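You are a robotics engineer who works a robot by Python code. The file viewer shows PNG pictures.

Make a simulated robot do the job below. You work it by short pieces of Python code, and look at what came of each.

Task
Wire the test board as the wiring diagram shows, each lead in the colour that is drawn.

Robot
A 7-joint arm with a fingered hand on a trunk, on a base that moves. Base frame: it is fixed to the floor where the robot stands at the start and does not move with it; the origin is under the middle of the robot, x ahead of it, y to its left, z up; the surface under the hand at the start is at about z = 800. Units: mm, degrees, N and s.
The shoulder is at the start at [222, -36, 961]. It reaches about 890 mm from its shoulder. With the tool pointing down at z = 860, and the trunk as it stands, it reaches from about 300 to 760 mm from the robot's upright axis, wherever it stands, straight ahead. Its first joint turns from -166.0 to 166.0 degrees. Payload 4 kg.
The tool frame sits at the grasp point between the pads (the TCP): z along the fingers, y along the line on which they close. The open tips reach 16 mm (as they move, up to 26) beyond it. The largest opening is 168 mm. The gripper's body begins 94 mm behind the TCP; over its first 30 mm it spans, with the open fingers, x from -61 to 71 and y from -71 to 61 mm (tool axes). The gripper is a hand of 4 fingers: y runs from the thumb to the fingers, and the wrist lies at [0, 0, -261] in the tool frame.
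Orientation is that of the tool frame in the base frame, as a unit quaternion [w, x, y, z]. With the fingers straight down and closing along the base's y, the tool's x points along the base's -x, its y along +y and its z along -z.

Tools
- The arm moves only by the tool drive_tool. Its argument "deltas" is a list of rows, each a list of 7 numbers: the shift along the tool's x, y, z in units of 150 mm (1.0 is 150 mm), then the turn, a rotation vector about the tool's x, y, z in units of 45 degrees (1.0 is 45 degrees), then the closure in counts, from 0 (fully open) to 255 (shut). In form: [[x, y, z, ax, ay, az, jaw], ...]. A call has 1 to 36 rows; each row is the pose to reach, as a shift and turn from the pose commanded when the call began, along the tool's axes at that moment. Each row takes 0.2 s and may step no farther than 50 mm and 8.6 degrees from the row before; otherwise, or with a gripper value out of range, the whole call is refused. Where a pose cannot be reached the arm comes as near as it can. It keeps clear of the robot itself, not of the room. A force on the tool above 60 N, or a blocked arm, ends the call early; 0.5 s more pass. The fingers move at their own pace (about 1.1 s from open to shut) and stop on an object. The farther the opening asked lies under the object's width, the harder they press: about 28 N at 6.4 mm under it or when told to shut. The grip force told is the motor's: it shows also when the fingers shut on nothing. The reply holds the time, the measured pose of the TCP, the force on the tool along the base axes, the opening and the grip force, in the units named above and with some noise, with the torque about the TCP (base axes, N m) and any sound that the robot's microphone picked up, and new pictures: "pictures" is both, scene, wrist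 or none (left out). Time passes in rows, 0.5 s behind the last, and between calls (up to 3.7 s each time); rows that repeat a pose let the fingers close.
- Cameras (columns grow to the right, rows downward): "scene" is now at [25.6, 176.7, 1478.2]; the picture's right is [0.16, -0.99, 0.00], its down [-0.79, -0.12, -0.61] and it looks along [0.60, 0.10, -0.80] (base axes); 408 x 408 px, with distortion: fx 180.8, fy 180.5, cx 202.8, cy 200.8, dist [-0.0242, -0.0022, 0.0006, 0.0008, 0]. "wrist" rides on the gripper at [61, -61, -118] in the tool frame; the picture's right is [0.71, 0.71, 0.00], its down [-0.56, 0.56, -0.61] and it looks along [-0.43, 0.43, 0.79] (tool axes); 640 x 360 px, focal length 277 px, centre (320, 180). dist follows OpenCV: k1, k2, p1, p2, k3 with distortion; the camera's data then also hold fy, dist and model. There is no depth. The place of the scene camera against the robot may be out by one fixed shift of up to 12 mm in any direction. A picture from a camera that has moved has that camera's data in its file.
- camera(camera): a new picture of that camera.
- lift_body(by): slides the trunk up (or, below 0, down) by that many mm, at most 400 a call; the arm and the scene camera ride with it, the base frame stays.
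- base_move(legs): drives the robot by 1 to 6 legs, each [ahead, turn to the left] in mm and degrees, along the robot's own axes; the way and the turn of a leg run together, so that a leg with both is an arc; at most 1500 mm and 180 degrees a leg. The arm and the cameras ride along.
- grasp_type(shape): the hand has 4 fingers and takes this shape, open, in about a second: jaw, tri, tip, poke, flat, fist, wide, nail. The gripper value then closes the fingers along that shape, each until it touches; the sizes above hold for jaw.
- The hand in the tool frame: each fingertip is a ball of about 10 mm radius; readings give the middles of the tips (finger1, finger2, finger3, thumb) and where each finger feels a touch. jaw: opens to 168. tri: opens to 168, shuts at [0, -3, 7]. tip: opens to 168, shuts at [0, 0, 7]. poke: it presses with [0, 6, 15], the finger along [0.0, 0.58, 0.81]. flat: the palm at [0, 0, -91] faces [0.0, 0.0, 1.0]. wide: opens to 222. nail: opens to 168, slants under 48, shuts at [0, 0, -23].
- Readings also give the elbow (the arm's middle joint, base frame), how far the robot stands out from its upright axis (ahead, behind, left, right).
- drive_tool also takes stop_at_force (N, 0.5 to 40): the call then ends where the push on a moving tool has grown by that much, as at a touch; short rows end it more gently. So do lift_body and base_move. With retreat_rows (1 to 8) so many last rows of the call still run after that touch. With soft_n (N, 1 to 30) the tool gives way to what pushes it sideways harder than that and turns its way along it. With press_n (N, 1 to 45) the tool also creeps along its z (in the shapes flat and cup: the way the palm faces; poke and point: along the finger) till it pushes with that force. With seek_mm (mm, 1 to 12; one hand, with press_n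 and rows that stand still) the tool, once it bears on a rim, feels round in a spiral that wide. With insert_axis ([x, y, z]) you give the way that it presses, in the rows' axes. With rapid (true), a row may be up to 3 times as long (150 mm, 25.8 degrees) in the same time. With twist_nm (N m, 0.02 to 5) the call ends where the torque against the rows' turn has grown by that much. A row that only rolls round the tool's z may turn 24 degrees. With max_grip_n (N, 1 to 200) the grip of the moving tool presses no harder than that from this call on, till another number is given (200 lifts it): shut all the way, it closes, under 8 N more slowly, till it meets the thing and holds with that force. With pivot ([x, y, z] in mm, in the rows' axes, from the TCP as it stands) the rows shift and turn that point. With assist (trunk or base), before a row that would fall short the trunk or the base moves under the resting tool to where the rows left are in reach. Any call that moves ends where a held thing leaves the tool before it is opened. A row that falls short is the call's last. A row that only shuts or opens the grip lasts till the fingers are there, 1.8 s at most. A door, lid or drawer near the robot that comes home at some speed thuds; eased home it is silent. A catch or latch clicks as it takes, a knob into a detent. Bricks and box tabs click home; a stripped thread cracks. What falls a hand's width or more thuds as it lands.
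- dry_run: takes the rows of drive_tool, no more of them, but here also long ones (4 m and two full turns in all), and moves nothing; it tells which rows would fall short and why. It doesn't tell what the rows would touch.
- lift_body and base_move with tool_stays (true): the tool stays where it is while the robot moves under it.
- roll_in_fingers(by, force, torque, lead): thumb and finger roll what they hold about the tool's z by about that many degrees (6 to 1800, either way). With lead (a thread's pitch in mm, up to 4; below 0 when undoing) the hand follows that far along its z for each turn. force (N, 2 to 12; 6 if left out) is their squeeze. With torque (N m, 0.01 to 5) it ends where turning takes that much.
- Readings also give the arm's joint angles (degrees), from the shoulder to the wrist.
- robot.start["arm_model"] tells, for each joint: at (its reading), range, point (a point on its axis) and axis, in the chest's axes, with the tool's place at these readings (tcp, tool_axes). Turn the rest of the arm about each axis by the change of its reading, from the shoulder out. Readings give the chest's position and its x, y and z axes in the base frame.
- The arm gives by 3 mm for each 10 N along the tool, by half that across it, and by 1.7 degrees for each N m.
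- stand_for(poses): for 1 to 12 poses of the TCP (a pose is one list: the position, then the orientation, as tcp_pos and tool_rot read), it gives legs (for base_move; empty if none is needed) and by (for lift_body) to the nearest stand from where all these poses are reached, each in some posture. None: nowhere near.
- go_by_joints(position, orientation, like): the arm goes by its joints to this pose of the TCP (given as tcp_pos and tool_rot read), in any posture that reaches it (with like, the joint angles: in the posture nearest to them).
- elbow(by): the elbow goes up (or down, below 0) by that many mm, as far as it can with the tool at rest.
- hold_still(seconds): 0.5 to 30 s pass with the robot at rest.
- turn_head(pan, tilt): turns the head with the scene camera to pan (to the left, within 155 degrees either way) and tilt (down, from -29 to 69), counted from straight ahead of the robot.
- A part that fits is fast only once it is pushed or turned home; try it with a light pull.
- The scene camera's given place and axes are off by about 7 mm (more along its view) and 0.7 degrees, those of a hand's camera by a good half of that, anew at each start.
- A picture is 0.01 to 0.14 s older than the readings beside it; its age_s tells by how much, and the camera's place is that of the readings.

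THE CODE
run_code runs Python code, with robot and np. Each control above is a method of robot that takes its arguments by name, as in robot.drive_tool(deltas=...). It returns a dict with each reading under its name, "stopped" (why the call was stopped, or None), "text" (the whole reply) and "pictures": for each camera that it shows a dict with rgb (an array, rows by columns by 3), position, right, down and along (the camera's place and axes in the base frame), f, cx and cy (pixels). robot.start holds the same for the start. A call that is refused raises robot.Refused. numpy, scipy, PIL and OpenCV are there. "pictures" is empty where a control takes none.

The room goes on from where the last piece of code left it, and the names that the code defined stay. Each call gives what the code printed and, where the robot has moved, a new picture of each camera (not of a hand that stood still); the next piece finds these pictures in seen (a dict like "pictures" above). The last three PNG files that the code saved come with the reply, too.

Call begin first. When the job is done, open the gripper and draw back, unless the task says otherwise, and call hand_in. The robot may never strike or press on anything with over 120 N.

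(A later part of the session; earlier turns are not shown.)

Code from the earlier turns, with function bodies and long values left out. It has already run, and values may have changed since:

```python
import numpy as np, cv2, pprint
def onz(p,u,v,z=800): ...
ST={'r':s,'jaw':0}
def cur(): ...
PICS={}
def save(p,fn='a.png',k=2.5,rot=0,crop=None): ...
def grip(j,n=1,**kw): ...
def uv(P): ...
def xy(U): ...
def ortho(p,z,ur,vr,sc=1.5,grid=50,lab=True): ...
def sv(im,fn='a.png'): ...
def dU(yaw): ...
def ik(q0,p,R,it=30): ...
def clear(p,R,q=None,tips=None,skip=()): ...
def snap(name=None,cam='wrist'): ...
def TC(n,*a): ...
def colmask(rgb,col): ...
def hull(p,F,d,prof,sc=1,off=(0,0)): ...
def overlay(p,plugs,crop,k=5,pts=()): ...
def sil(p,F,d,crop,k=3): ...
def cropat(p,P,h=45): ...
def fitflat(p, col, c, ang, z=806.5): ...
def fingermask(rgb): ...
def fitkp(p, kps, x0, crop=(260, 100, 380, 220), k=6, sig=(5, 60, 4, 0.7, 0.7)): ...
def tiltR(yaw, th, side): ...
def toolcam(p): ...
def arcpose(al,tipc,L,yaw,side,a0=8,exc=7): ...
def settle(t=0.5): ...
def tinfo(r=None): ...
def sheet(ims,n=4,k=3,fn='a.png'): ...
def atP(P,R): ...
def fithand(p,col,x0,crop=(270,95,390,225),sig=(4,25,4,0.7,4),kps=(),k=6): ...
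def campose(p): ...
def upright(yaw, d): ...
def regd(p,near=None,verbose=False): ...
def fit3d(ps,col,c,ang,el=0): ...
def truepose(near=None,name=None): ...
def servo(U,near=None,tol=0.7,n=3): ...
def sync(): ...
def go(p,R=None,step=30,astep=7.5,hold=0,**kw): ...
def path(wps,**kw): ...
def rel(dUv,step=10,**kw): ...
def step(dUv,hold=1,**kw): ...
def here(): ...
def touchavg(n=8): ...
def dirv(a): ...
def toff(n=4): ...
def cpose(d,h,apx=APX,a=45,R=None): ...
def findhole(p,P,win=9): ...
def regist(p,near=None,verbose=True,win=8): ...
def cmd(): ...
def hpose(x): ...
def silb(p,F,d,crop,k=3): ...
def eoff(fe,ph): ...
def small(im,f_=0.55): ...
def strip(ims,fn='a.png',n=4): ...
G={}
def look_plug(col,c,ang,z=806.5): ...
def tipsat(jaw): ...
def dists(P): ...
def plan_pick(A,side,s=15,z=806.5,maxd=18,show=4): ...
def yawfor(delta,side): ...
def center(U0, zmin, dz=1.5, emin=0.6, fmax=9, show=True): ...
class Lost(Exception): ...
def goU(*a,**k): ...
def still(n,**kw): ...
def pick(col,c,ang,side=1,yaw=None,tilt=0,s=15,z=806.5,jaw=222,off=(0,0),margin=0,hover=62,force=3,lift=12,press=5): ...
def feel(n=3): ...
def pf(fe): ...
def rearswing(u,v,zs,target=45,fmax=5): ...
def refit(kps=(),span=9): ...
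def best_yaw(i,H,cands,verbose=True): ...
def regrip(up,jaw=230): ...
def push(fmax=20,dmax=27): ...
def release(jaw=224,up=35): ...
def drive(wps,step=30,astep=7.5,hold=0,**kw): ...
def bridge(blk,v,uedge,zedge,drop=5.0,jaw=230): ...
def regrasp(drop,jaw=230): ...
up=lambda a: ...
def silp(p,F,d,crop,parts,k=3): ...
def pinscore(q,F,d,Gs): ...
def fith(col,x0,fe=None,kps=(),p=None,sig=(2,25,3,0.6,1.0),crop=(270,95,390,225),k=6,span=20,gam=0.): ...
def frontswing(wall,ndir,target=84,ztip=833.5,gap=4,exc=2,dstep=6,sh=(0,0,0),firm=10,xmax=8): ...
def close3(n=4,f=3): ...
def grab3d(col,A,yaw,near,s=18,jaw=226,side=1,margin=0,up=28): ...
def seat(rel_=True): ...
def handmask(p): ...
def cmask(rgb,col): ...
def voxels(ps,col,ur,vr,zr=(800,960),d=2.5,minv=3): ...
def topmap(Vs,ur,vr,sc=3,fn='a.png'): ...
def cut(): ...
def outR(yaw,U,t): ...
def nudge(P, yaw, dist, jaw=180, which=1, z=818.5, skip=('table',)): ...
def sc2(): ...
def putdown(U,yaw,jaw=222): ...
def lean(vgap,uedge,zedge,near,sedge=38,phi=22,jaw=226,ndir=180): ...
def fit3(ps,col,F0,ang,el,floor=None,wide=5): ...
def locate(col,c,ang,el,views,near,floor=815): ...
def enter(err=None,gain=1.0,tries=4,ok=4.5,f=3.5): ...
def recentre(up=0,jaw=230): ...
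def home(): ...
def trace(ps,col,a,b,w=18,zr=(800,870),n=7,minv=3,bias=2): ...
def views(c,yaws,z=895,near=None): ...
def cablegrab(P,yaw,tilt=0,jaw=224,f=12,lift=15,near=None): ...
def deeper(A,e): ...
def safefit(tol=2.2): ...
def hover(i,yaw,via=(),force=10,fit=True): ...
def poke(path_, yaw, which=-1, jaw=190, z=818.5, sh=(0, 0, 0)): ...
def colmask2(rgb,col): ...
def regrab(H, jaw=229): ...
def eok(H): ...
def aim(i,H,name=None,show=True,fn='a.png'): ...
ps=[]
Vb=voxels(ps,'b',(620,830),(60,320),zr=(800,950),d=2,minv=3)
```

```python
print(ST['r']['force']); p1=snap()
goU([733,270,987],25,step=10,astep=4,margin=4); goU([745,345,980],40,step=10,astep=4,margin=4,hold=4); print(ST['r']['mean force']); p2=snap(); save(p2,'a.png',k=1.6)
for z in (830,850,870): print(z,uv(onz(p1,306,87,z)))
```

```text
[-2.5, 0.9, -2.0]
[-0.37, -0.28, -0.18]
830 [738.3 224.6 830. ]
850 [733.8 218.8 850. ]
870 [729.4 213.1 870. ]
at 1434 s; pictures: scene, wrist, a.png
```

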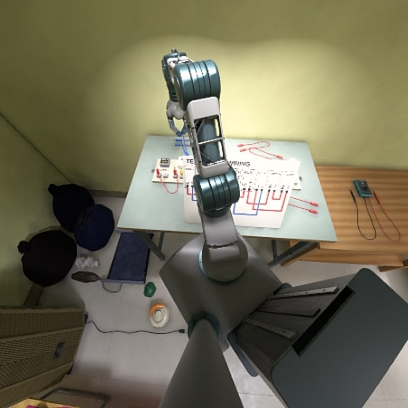

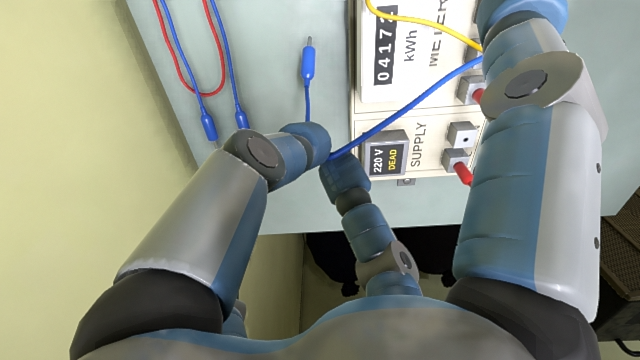

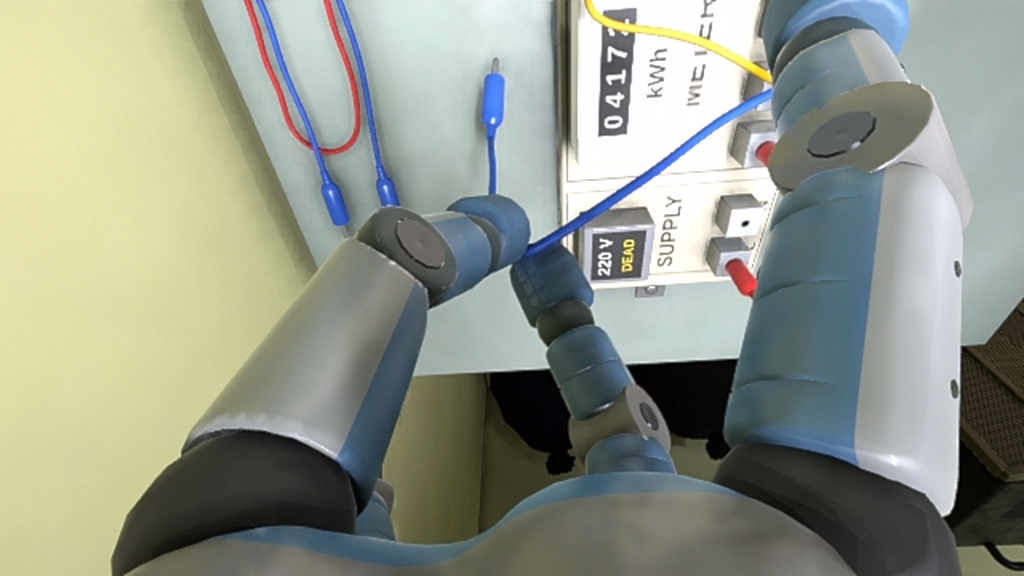

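```python
goU([758,355,950],40,step=8,margin=4); goU([764,360,925],40,step=8,margin=4); grip(215,n=2); rel([0,0,30],step=8); grip(165,max_grip_n=200)
ps=[]
for U,y in [((760,360,975),40),((765,350,970),-20),((770,350,970),-80),((765,360,970),-135)]:
    goU(U,y,step=25,hold=1,margin=4); ps.append(snap())
sv(np.vstack([np.hstack([p['rgb'] for p in ps[:2]]),np.hstack([p['rgb'] for p in ps[2:4]])]),'a.png')
Vb=voxels(ps,'b',(640,822),(280,450),zr=(800,950),d=2,minv=3); topmap([(Vb,(0,60,220))],(620,860),(260,480),sc=3.5,fn='b.png')
```

```text
at 1447 s; pictures: scene, wrist, a.png, b.png
```

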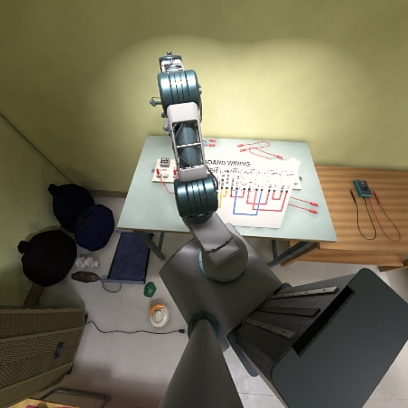

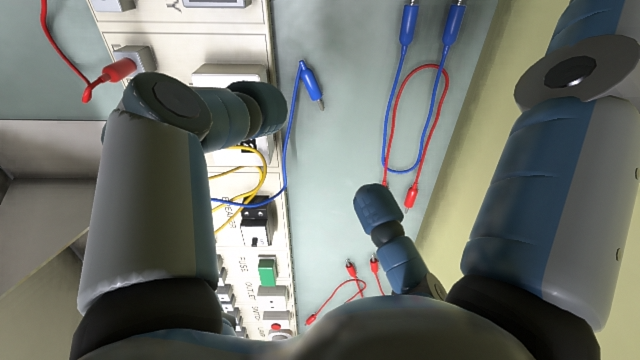

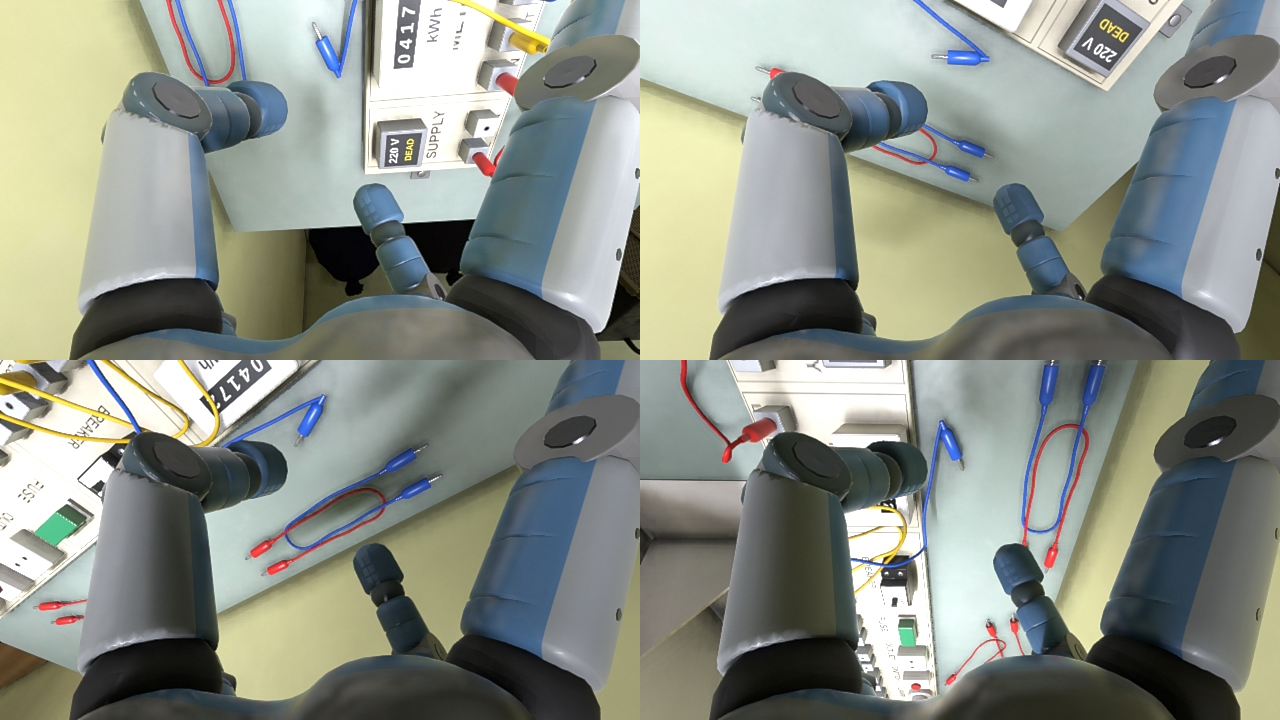

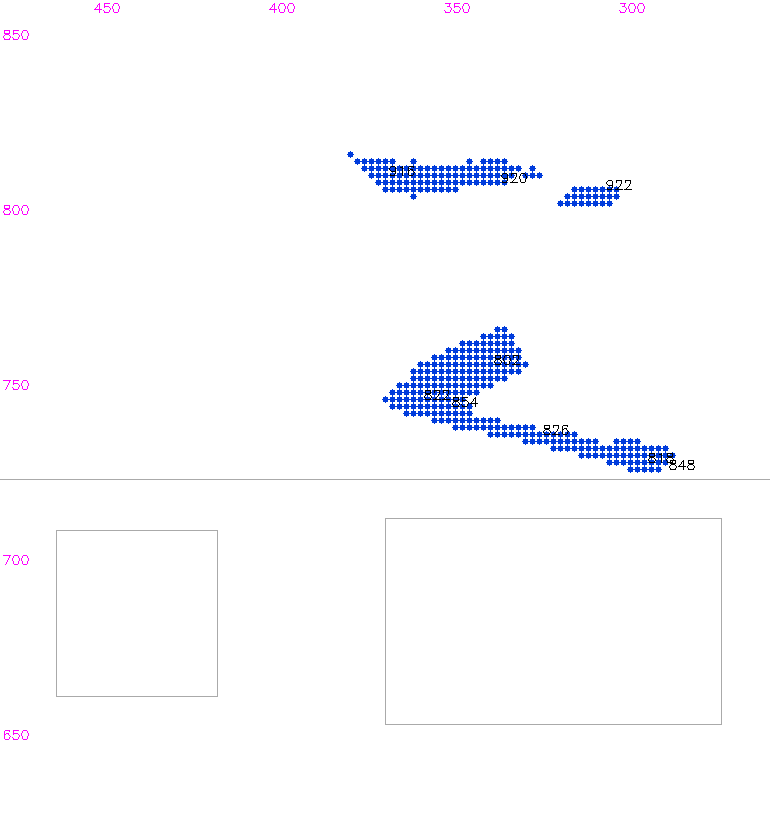

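```python
ps=[]
for U,y in [((745,280,975),-135),((740,270,975),-80),((735,270,975),-25),((735,260,975),30),((735,250,975),80)]:
    goU(U,y,step=25,hold=1,margin=4); ps.append(snap())
Vb=voxels(ps,'b',(600,790),(190,380),zr=(800,950),d=1.5,minv=4); Vy=voxels(ps,'y',(620,790),(190,380),zr=(815,950),d=2,minv=4); topmap([(Vy,(230,190,0)),(Vb,(0,60,220))],(580,800),(170,400),sc=4,fn='b.png')
for v in range(330,215,-10):
    m=Vb[(abs(Vb[:,1]-v)<1.5)&(Vb[:,0]>700)&(Vb[:,0]<742)]
    if len(m): print(v,np.median(m,0),m.std(0).round(1))
```

```text
330 [735.  329.5 818. ] [1.2 0.7 6.6]
320 [733.5 319.8 821. ] [1.2 0.8 6.9]
310 [730.5 310.  827. ] [1.3 0.  4.2]
300 [727.5 300.2 829.2] [1.2 0.8 4.9]
290 [726. 289. 833.] [1.2 0.7 5.1]
280 [723.  280.  834.5] [1.3 0.  4.2]
270 [723.  269.5 834.5] [1.1 0.7 5.2]
260 [723.  259.  837.5] [1.2 0.7 5. ]
250 [723. 250. 839.] [1.1 0.  4.9]
240 [712.5 239.5 860. ] [6.9 0.7 8. ]
at 1456 s; pictures: scene, wrist, b.png
```

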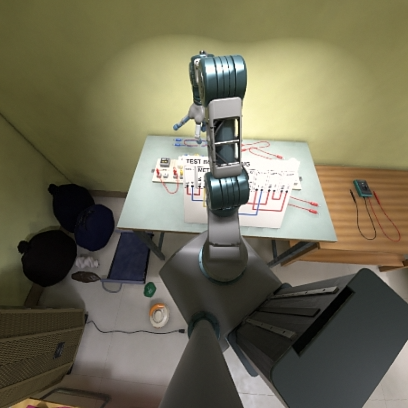

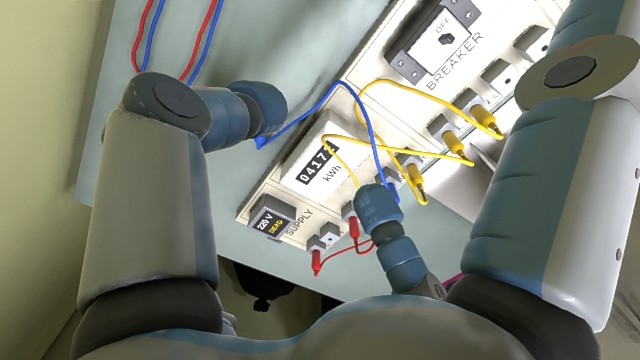

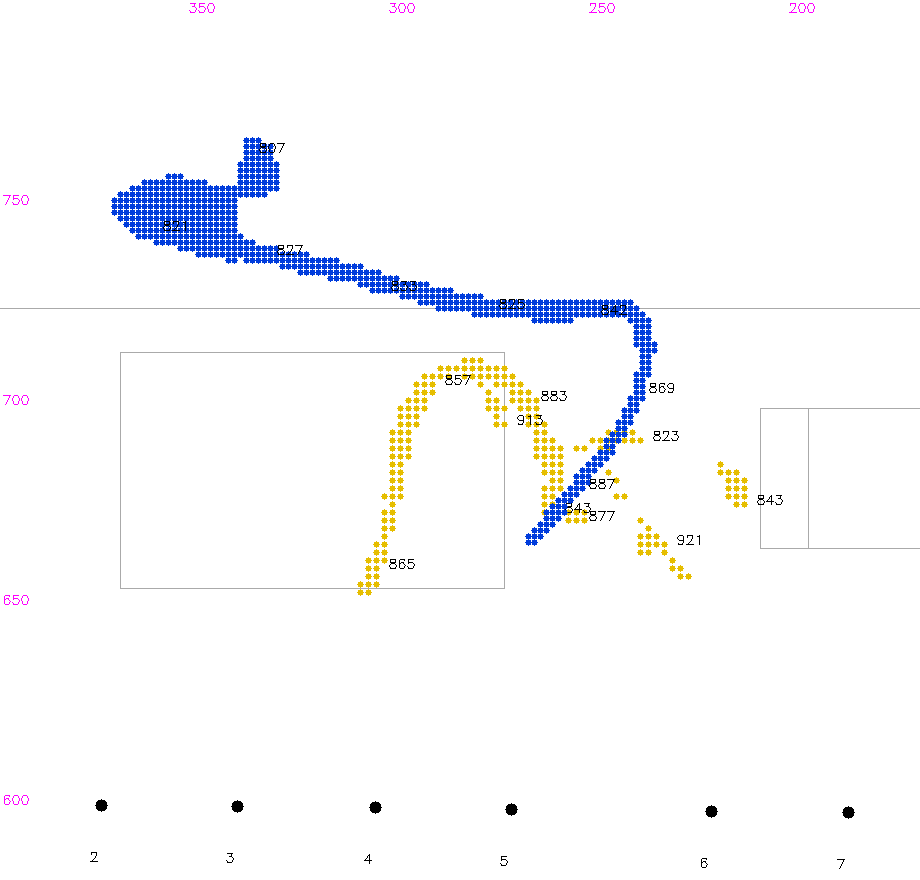

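```python
goU([735,255,975],-10,step=25); goU([735,255,960],-95,step=25); cablegrab((723,254,838),-95,lift=10,jaw=224,f=8)
goU([750,265,880],-95,step=8,margin=0); goU([770,305,950],-95,step=10,margin=3); goU([773,330,990],-95,step=8,margin=3,hold=5); print(ST['r']['mean force']); save(snap(),'b.png',k=1.6)
```

```text
clear [(7.7, 'meter', 'f3'), (12.7, 'brktop', 'f2')] [(6.5, 'breaker', 'f2'), (6.5, 'brktop', 'f2')]
  gap 0.2 gf 7.8 tips [-0.2, 7.8, 9.0] [0.3, -6.3, 8.9] idle [97.2, 0.8, 4.8] touch None meanF None
[0.1, -0.25, 0.06]
at 1479 s; pictures: scene, wrist, a.png, b.png
```

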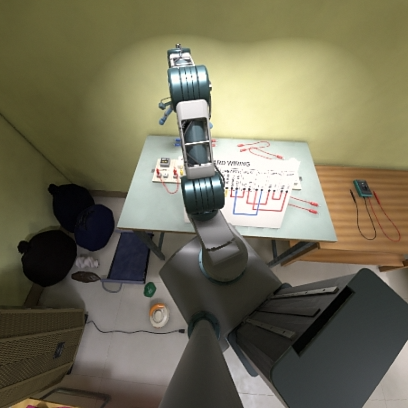

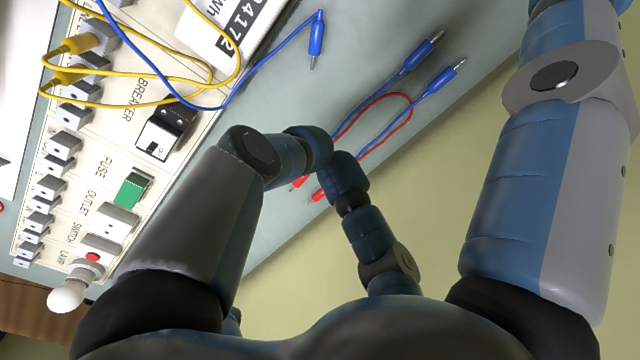

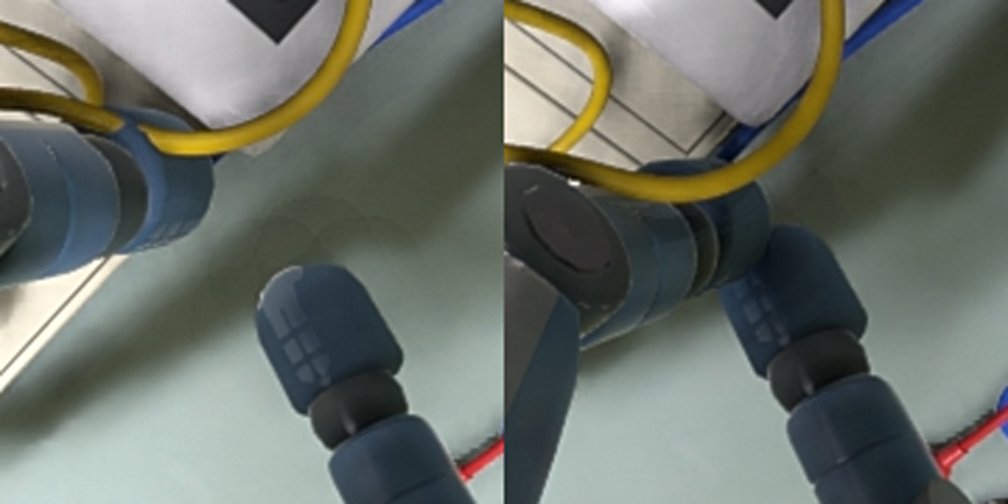

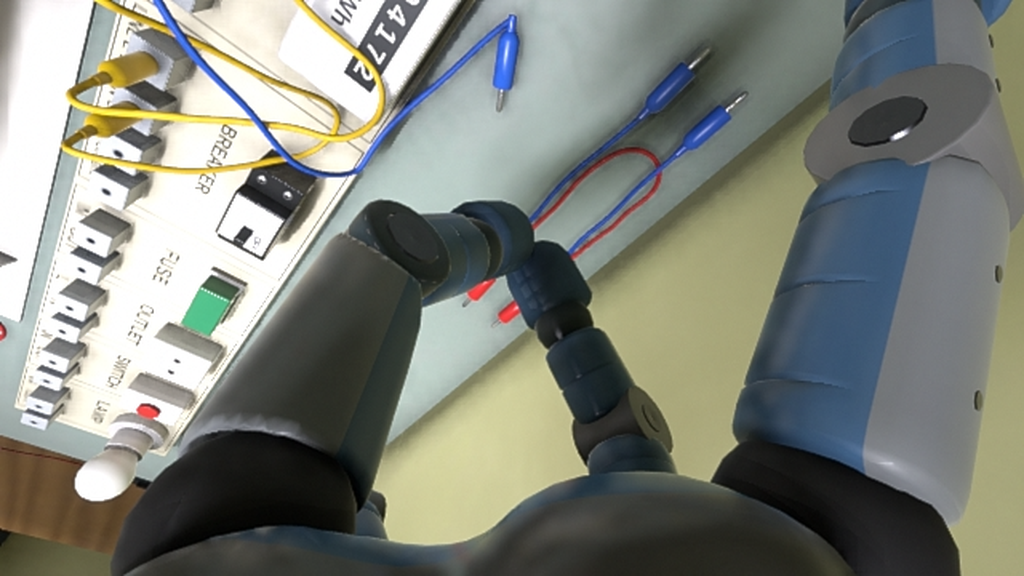

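```python
grip(165,max_grip_n=200); goU([775,350,900],-90,hold=1,margin=4); A=look_plug('b',(755,345),-65); sv(ortho(PICS['lp'],807,(705,860),(280,440),sc=4,grid=10),'b.png')
def rakepose(P,yaw,fin,tilt=20,z=811.):
    R=tiltR(yaw,tilt,fin); return np.r_[P[:2],z]-uv(R@np.array([124.*fin,0,-12.6])),R
for P in [(750,325),(786,368),(760,408)]:
    U,R=rakepose(P,-100,-1); q,e=ik(ST['r']['joint angles'],xy(U),R,it=80); print(U,round(e,1),clear(xy(U),R,q,tips=tipsat(235))[:3])
```

```text
plug F [759.6 330.8 806.5] ang -59.7 fill 0.88 cmd-cam [ 1.2 -0.2 -0.1]
[771.  444.  841.6] 0.0 [(1.4, 'table', 'f2'), (17.0, 'board', 'f2'), (18.2, 'supply', 'f3')]
[807.  487.  841.6] 0.2 [(1.4, 'table', 'f2'), (47.9, 'supply', 'f3'), (48.6, 'wall', 'f1')]
[781.  527.  841.6] 0.2 [(1.4, 'table', 'f2'), (27.0, 'board', 'f2'), (41.0, 'supply', 'f2')]
at 1483 s; pictures: scene, wrist, b.png
```

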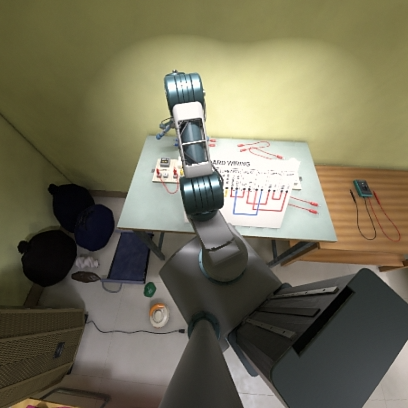

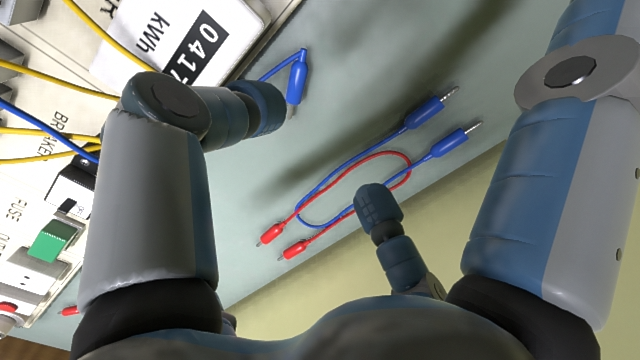

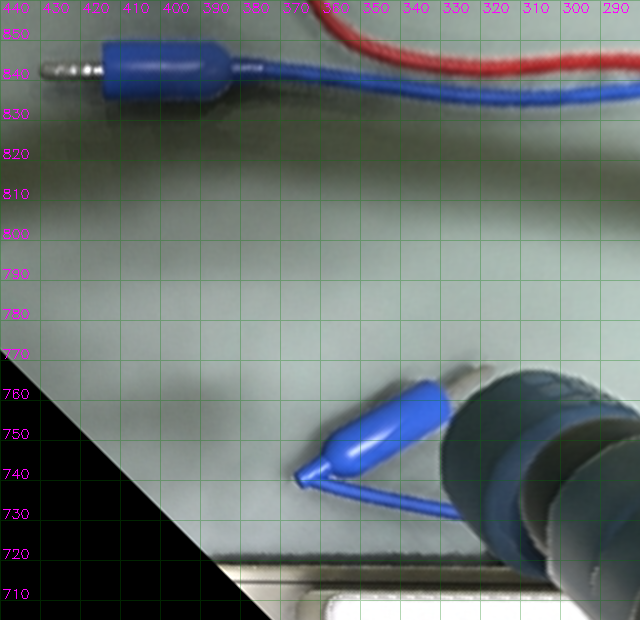

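```python
def rake(path_,yaw,fin,tilt=20,sh=(0,0,0),z=811.3,stop=5):
    grip(232,max_grip_n=200); Us=[rakepose(P,yaw,fin,tilt,z)[0]+sh for P in path_]; R=tiltR(yaw,tilt,fin)
    goU(Us[0]+[0,0,50],R,margin=4,step=20); goU(Us[0]+[0,0,20],R,margin=3,step=10,hold=1); goU(Us[0]+[0,0,5],R,margin=0,step=6)
    r=rel([0,0,-9],step=1.2,stop_at_force=1.8); print('  down',uv(cur()[0])[2]-Us[0][2],r.get('touch')); 
    if r['stopped']: rel([0,0,1.5])
    z=min(here()[0][2],Us[0][2]+3) if r['stopped'] else Us[0][2]
    if r['stopped'] and here()[0][2]>Us[0][2]+4.5: rel([0,0,30]); raise RuntimeError('landed high')
    for U in Us[1:]:
        r=go(xy([U[0],U[1],z]),None,step=4)
        if np.linalg.norm(r['force'])>stop: print('force',r['force']); break
    d=Us[-2]-Us[-1]; rel(3*d/np.linalg.norm(d)); rel([0,0,40],step=10)
arc=[(743+40*np.cos(a),365+40*np.sin(a)) for a in np.radians(np.linspace(-88,62,9))]
rake(arc,-100,-1,sh=A['shift']); grip(165)
goU([775,385,900],-90,hold=1,margin=4); p=snap(); sv(ortho(p,807,(705,860),(300,460),sc=4,grid=10),'b.png')
```

```text
down -3.370370750480447 [None, None, [-126.8, -0.1, -4.9], None]
at 1505 s; pictures: scene, wrist, b.png
```

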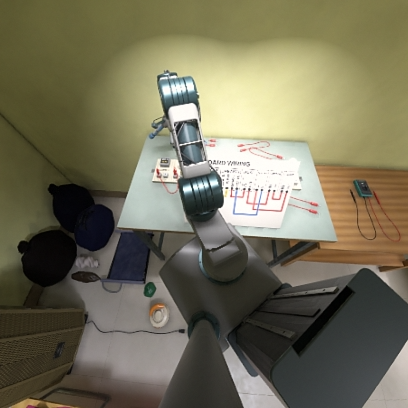

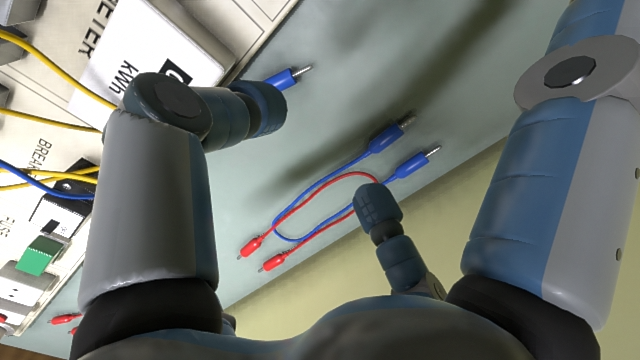

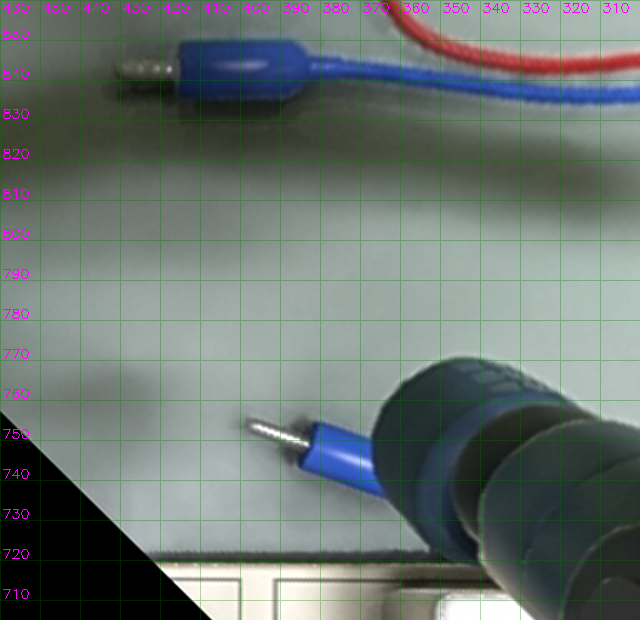

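```python
rake([(732,397),(731.5,380),(732,364),(750,364),(768,365)],-108,-1,sh=(1,0,0)); grip(165)
goU([785,360,895],-60,hold=1,margin=4); p=snap(); sv(ortho(p,807,(705,860),(290,450),sc=4,grid=10),'b.png')
```

```text
down -3.7703707504804242 [None, None, [-126.8, 0.0, -4.9], None]
at 1522 s; pictures: scene, wrist, b.png
```

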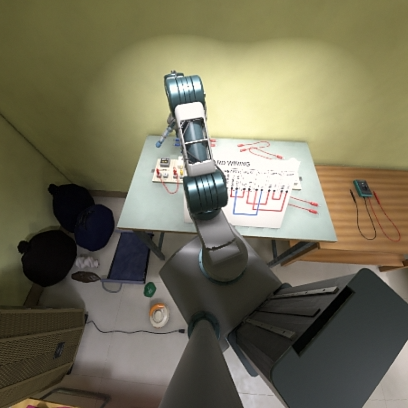

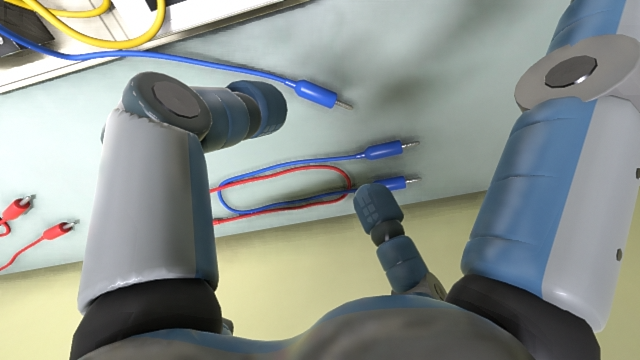

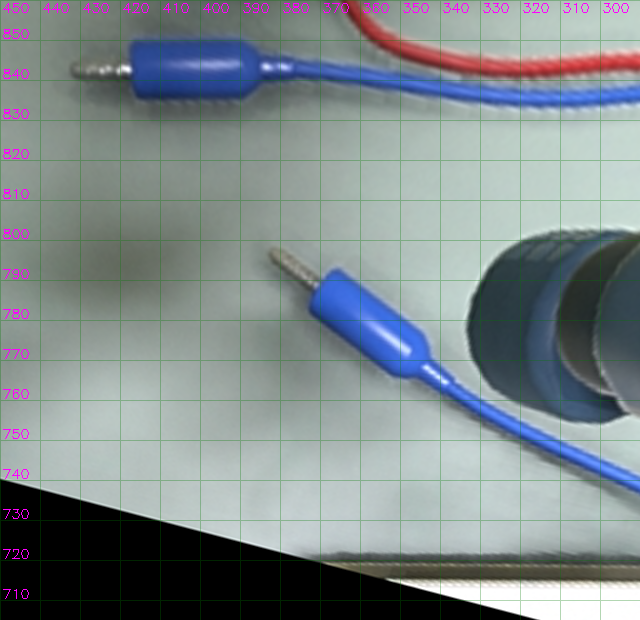

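```python
rake([(804,356),(797,368),(790,378)],-95,-1,sh=(1,0,0)); grip(165)
goU([778,355,880],-100,hold=1,margin=4); A=look_plug('b',(772,360),78); sv(A['im'],'b.png'); kw=plan_pick(A,1,s=16,maxd=6,show=3)
```

```text
down -1.7703707504804242 [None, None, [-125.8, -0.3, -5.3], None]
  plug F [777.6 375.9 806.5] ang 56.7 fill 0.88 cmd-cam [ 0.7 -0.6  1.9]
   (np.float64(1.6), {'yaw': -117.34787659689357, 'tilt': 3, 'jaw': 220, 'off': [3.1, -1.6]}, 6.0, (3.4, 'meter', 'f2'))
   (np.float64(0.7), {'yaw': -117.34787659689357, 'tilt': 3, 'jaw': 226, 'off': [2.7, -1.4]}, 6.0, (2.9, 'meter', 'f2'))
   (np.float64(-1.0), {'yaw': -117.34787659689357, 'tilt': 3, 'jaw': 220, 'off': [0.0, -0.0]}, 6.0, (-0.1, 'meter', 'f2'))
at 1537 s; pictures: scene, wrist, b.png
```

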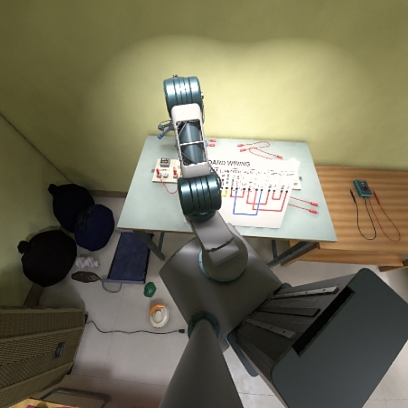

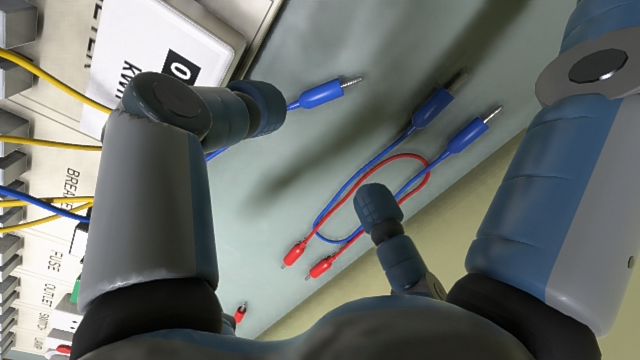

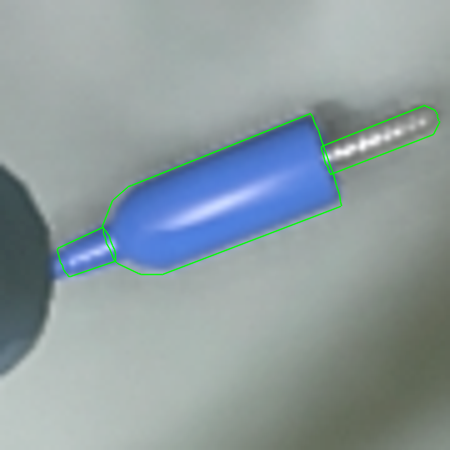

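```python
def shove(P,yaw,to,yaw2=None,jaw=218):
    # cage the lying plug between the tips and slide it over the table
    U=np.r_[P[:2],818.]; grip(jaw,max_grip_n=200); goU(U+[0,0,24],yaw,margin=1,step=15,hold=1); goU(U+[0,0,6],yaw,margin=-1,step=6)
    rel([0,0,-9],step=1.2,stop_at_force=2); rel([0,0,1.2]); z=here()[0][2]; grip(236,n=3,max_grip_n=2)
    go(xy([to[0],to[1],z]),dU(yaw if yaw2 is None else yaw2),step=3,astep=2); grip(jaw,n=2); rel([0,0,30],step=10); grip(165,max_grip_n=200)
shove(A['F']-19*A['d']+A['shift'],-107,(795,358))
goU([795,355,880],-110,hold=1,margin=4); A=look_plug('b',(795,360),65); sv(A['im'],'b.png'); kw=plan_pick(A,1,s=16,maxd=6,show=3)
```

```text
Traceback (most recent call last):
  File "code189", line 6, in <module>
    shove(A['F']-19*A['d']+A['shift'],-107,(795,358))
    ~~~~~^^^^^^^^^^^^^^^^^^^^^^^^^^^^^^^^^^^^^^^^^^^^
  File "code189", line 3, in shove
    U=np.r_[P[:2],818.]; grip(jaw,max_grip_n=200); goU(U+[0,0,24],yaw,margin=1,step=15,hold=1); goU(U+[0,0,6],yaw,margin=-1,step=6)
                                                                                                ~~~^^^^^^^^^^^^^^^^^^^^^^^^^^^^^^^^
  File "code65", line 4, in goU
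    r=_goU0(*a,**k)
  File "code15", line 63, in goU
    if d<margin or e>3: raise RuntimeError(f'unsafe {w[:3]} ik {e}')
                        ^^^^^^^^^^^^^^^^^^^^^^^^^^^^^^^^^^^^^^^^^^^^
RuntimeError: unsafe [(-3.2, 'meter', 'f3'), (6.6, 'table', 'f1'), (9.8, 'board', 'f3')] ik 0.37944059009494485
at 1539 s; pictures: scene, wrist
```

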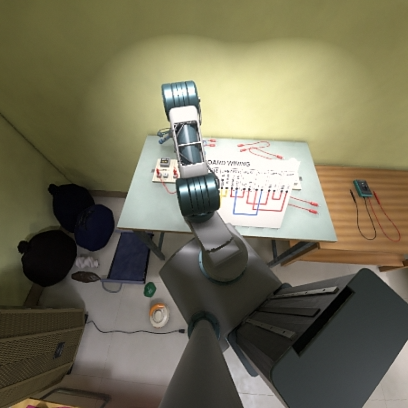

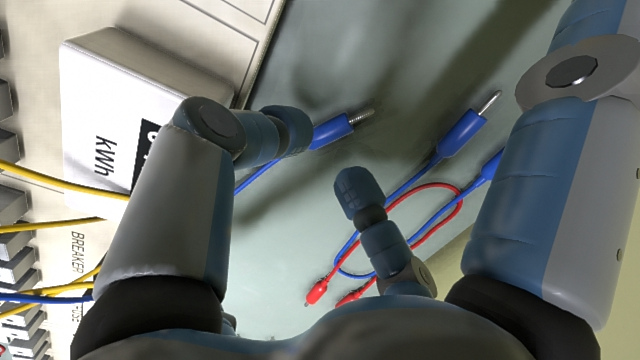

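```python
rel([0,0,30],step=10)
rake([(742,364),(760,355),(780,349)],-105,-1,sh=(1,0,0)); grip(165)
goU([795,350,880],-105,hold=1,margin=4); A=look_plug('b',(797,355),65); sv(A['im'],'b.png'); kw=plan_pick(A,1,s=16,maxd=6,show=3)
```

```text
down -3.9703707504804697 [None, None, [-125.8, -0.5, -4.8], None]
  plug F [808.5 358.8 806.5] ang 44.9 fill 0.9 cmd-cam [-0.7  1.2 -0.4]
   (np.float64(4.1), {'yaw': -129.12057175810926, 'tilt': 3, 'jaw': 220, 'off': [0.0, -0.0]}, 6.0, (5.0, 'board', 'f2'))
   (np.float64(3.7), {'yaw': -129.12057175810926, 'tilt': 3, 'jaw': 220, 'off': [2.7, -2.2]}, 6.0, (5.5, 'board', 'f2'))
   (np.float64(3.6), {'yaw': -132.12057175810926, 'tilt': 3, 'jaw': 220, 'off': [2.6, -2.3]}, 3.0, (5.0, 'board', 'f2'))
at 1555 s; pictures: scene, wrist, b.png
```

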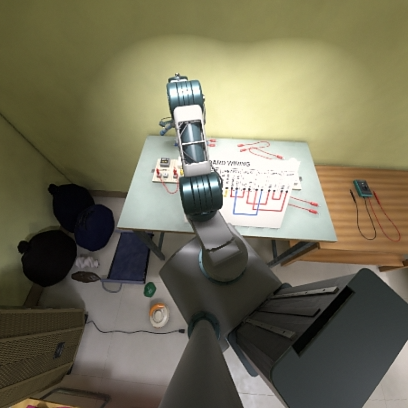

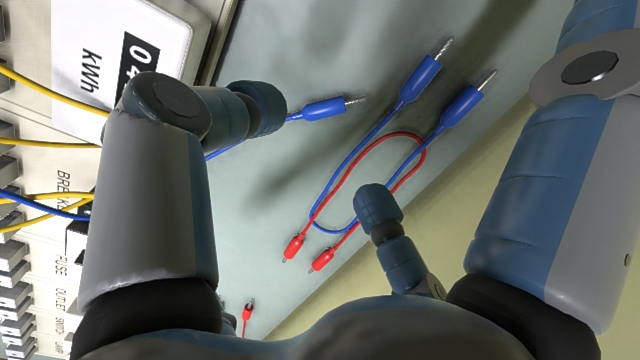

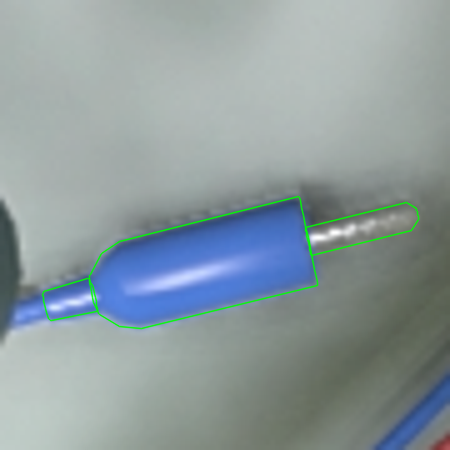

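```python
H=pick('b',(798,348),45,side=1,s=15,jaw=221,yaw=-127.5,press=6)
if G['fe']['off'][1]<3.4:
    goU([792,355,880],-125,step=10,margin=0); goU([775,410,895],-70,step=10,astep=4,margin=3); goU([740,445,895],-15,step=10,astep=4,margin=3); goU([660,443,885],0,step=10,astep=4,margin=3,hold=1); H=refit(); save(H['p'],'b.png',k=2)
```

```text
plug F [806.9 358.6 806.5] ang 44.8 fill 0.84 cmd-cam [-0.4 -0.3 -0.5]
  clear [(5.9, 'board', 'f2'), (11.9, 'meter', 'f2'), (35.7, 'breaker', 'f2')]
STOPPED stopped in row 8: the force on the tool changed by as much as was aske
  down at [796.7 347.  818.1] [None, None, None, [-1.5, -20.8, 18.3]]
  press [-0.2 -0.8  2.5] [None, [-0.7, 20.3, 18.1], None, [-0.8, -20.5, 18.5]]
  press [ 0.9 -0.4  6.2] [None, [-2.0, 21.0, 18.1], None, [-2.0, -21.3, 18.2]]
  gap 5.0 gf 2.9 tips [-0.1, 13.9, 6.6] [-0.4, -12.1, 6.8] idle [119.6, 0.3, -7.7] touch [None, [-0.2, 9.4, 12.9], None, [-1.6, -9.2, 14.1]] meanF [-0.36, 0.38, 6.75]
  gap 4.4 gf 3.4 tips [-0.1, 13.9, 6.6] [-0.4, -12.1, 6.8] idle [116.5, 0.0, -5.9] touch [None, [0.8, 7.3, 10.1], None, [-0.5, -5.2, 10.7]] meanF [-0.27, 0.2, 0.03]
  held [14.9 -3.8  2.2  1.5  5.1] off [0.  3.2] chord 11.95
  refit [ 15.9 -11.5   0.5   1.5   4.7] tip [32.2  1.8  5.1] off [0.1 3.8] y 1.2 chord 11.7 dist 26.0 zc 6.7
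at 1579 s; pictures: scene, wrist, a.png, b.png
```

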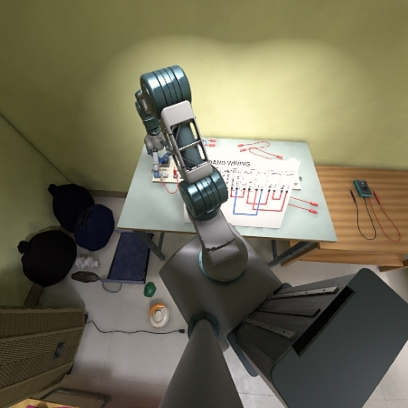

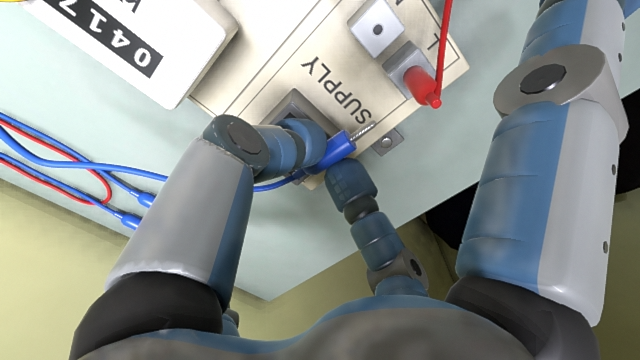

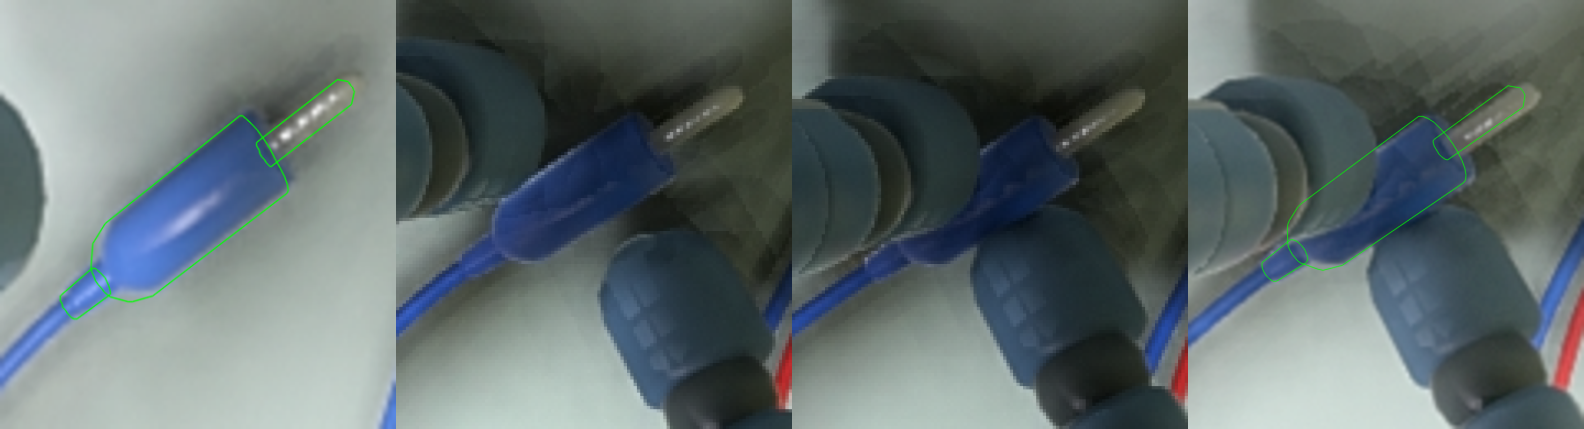

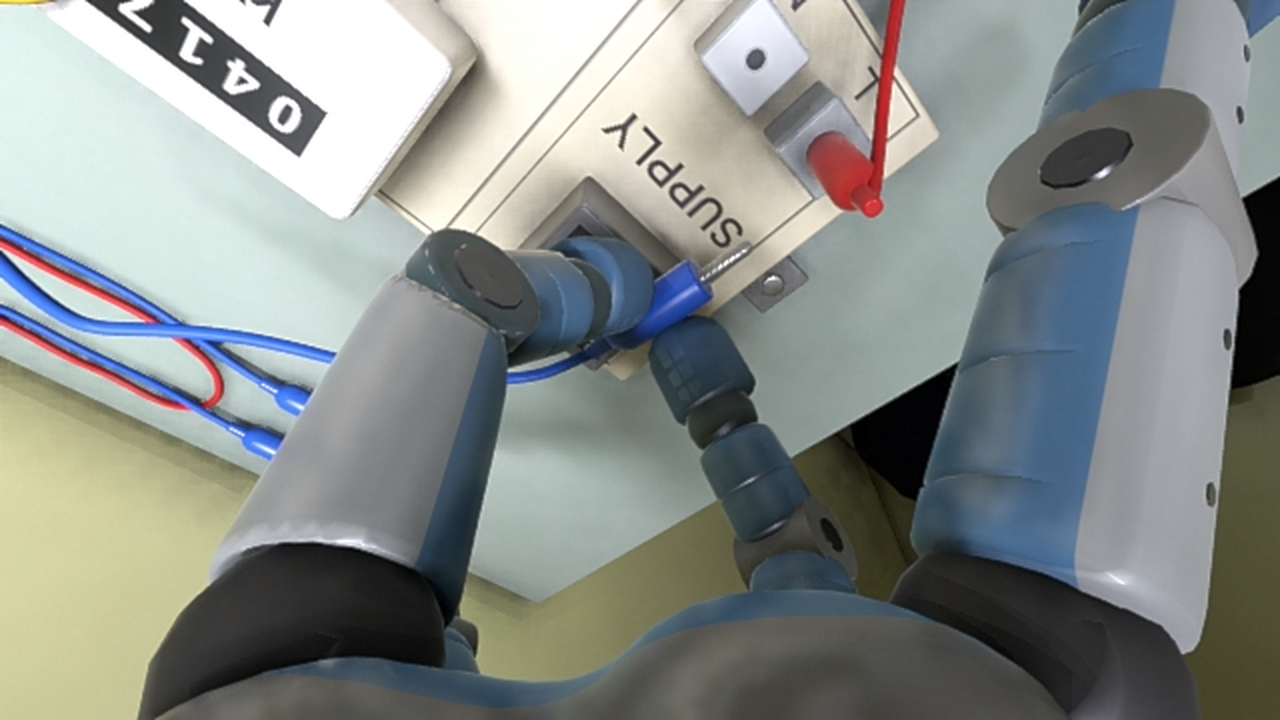

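```python
def fit3f(ps,col,F0,ang,el,floor=815):
    A=fit3(ps,col,F0,ang,el,floor=floor,wide=3); zt=(A['F']+14*A['d'])[2]-floor-2
    if 0.5<zt<9:   # the tip most likely stands on the board: slide the pose down along the mean line of sight
        c=A['F']-15*A['d']; los=c-np.mean([uv(p['position']) for p in ps],0); los/=-los[2]; A['F']=A['F']+0.7*zt*los; print('  lowered by',round(0.7*zt,1),A['F'])
    return A
def locate(col,c,ang,el,views,near,floor=815):
    ps=[]
    for U,y in views: goU(U,y,margin=3,hold=1,step=25); ps.append(regd(snap(),near))
    A=fit3d(ps,col,c,ang,el); return fit3f(ps,col,A['F'],A['ang'],A['el'],floor)
lean(440.5,661,842,1,sedge=43,phi=17)
A=locate('b',(632,441,832),180,28,[((640,441,885),0),((645,437,890),-45),((648,445,890),-90)],1); strip(G['ims'])
```

```text
lean shift [ 0.3 -0.7 -0. ] z 847.6 [0.0, 0.1, 0.7, 0.4, 3.1] off [-2.4  3.9] y -0.1 chord 6.5 dist 17.8 zc 5.3
  F [618.4 434.7 825.6] ang 142.8 el 3.6 tip [605.6 444.4 824.6] relief [650.2 410.6 828.1]
  lowered by 5.4 [620.  434.3 820.2]
at 1592 s; pictures: scene, wrist, b.png, a.png
```

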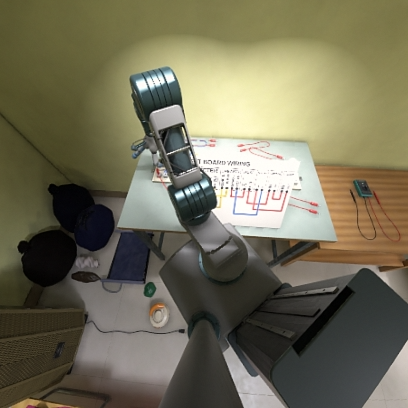

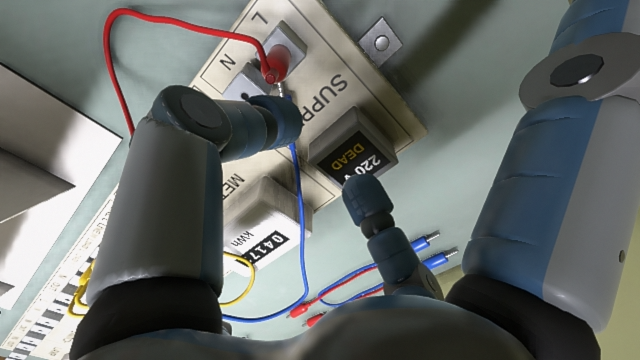

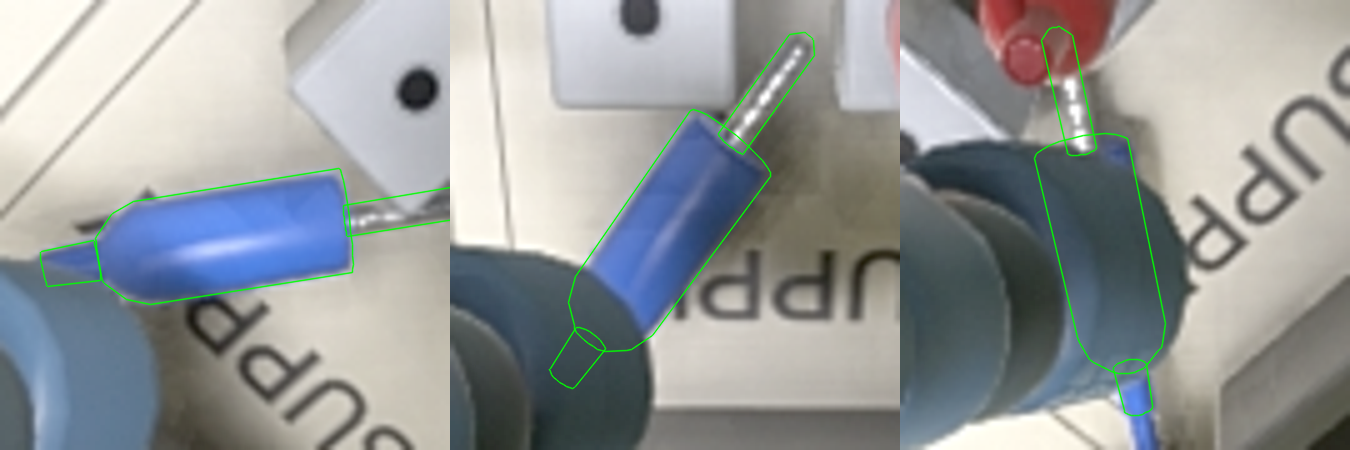

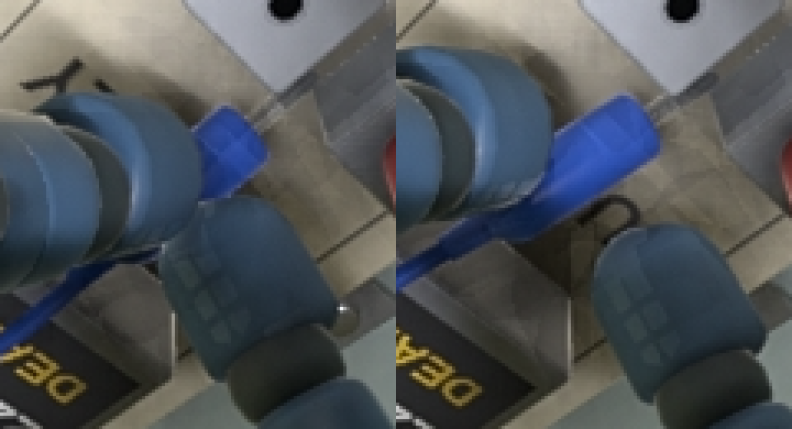

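```python
ps=[]
for U,y in [((645,410,895),-45),((650,405,890),-5),((655,415,900),40),((665,410,905),-135),((660,400,905),-175)]:
    if y==-135: goU((670,415,930),-45,step=25)
    goU(U,y,step=25,hold=1,margin=3); ps.append(regd(snap(),1))
A=fit3(ps,'b',[619,434,823],143,8,floor=815,wide=3); sv(cv2.resize(A['im'],None,fx=0.7,fy=0.7,interpolation=cv2.INTER_AREA),'b.png')
T_=trace(ps,'b',(655,407),(720,340),w=16,zr=(815,900),n=8,minv=3)
```

```text
F [618.9 434.4 825.1] ang 143.5 el 3.0 tip [606.1 443.9 824.2] relief [651.  410.7 827.2]
   [655.2 407.8 828.8] [1.1 0.9 2.5] 52
   [666.5 399.  833.8] [1.  1.  2.7] 53
   [676.5 390.2 841.2] [1.1 1.  2.7] 52
   [686.5 381.5 846.2] [0.9 0.9 2.4] 31
   [696.5 372.8 853.8] [0.8 0.9 2.8] 46
   [705.2 362.8 858.8] [0.9 0.9 2.9] 46
   [714.  352.8 866.2] [0.7 0.7 2.4] 24
   [725.2 345.2 870. ] [0.9 0.8 2.1] 27
at 1605 s; pictures: scene, wrist, b.png
```

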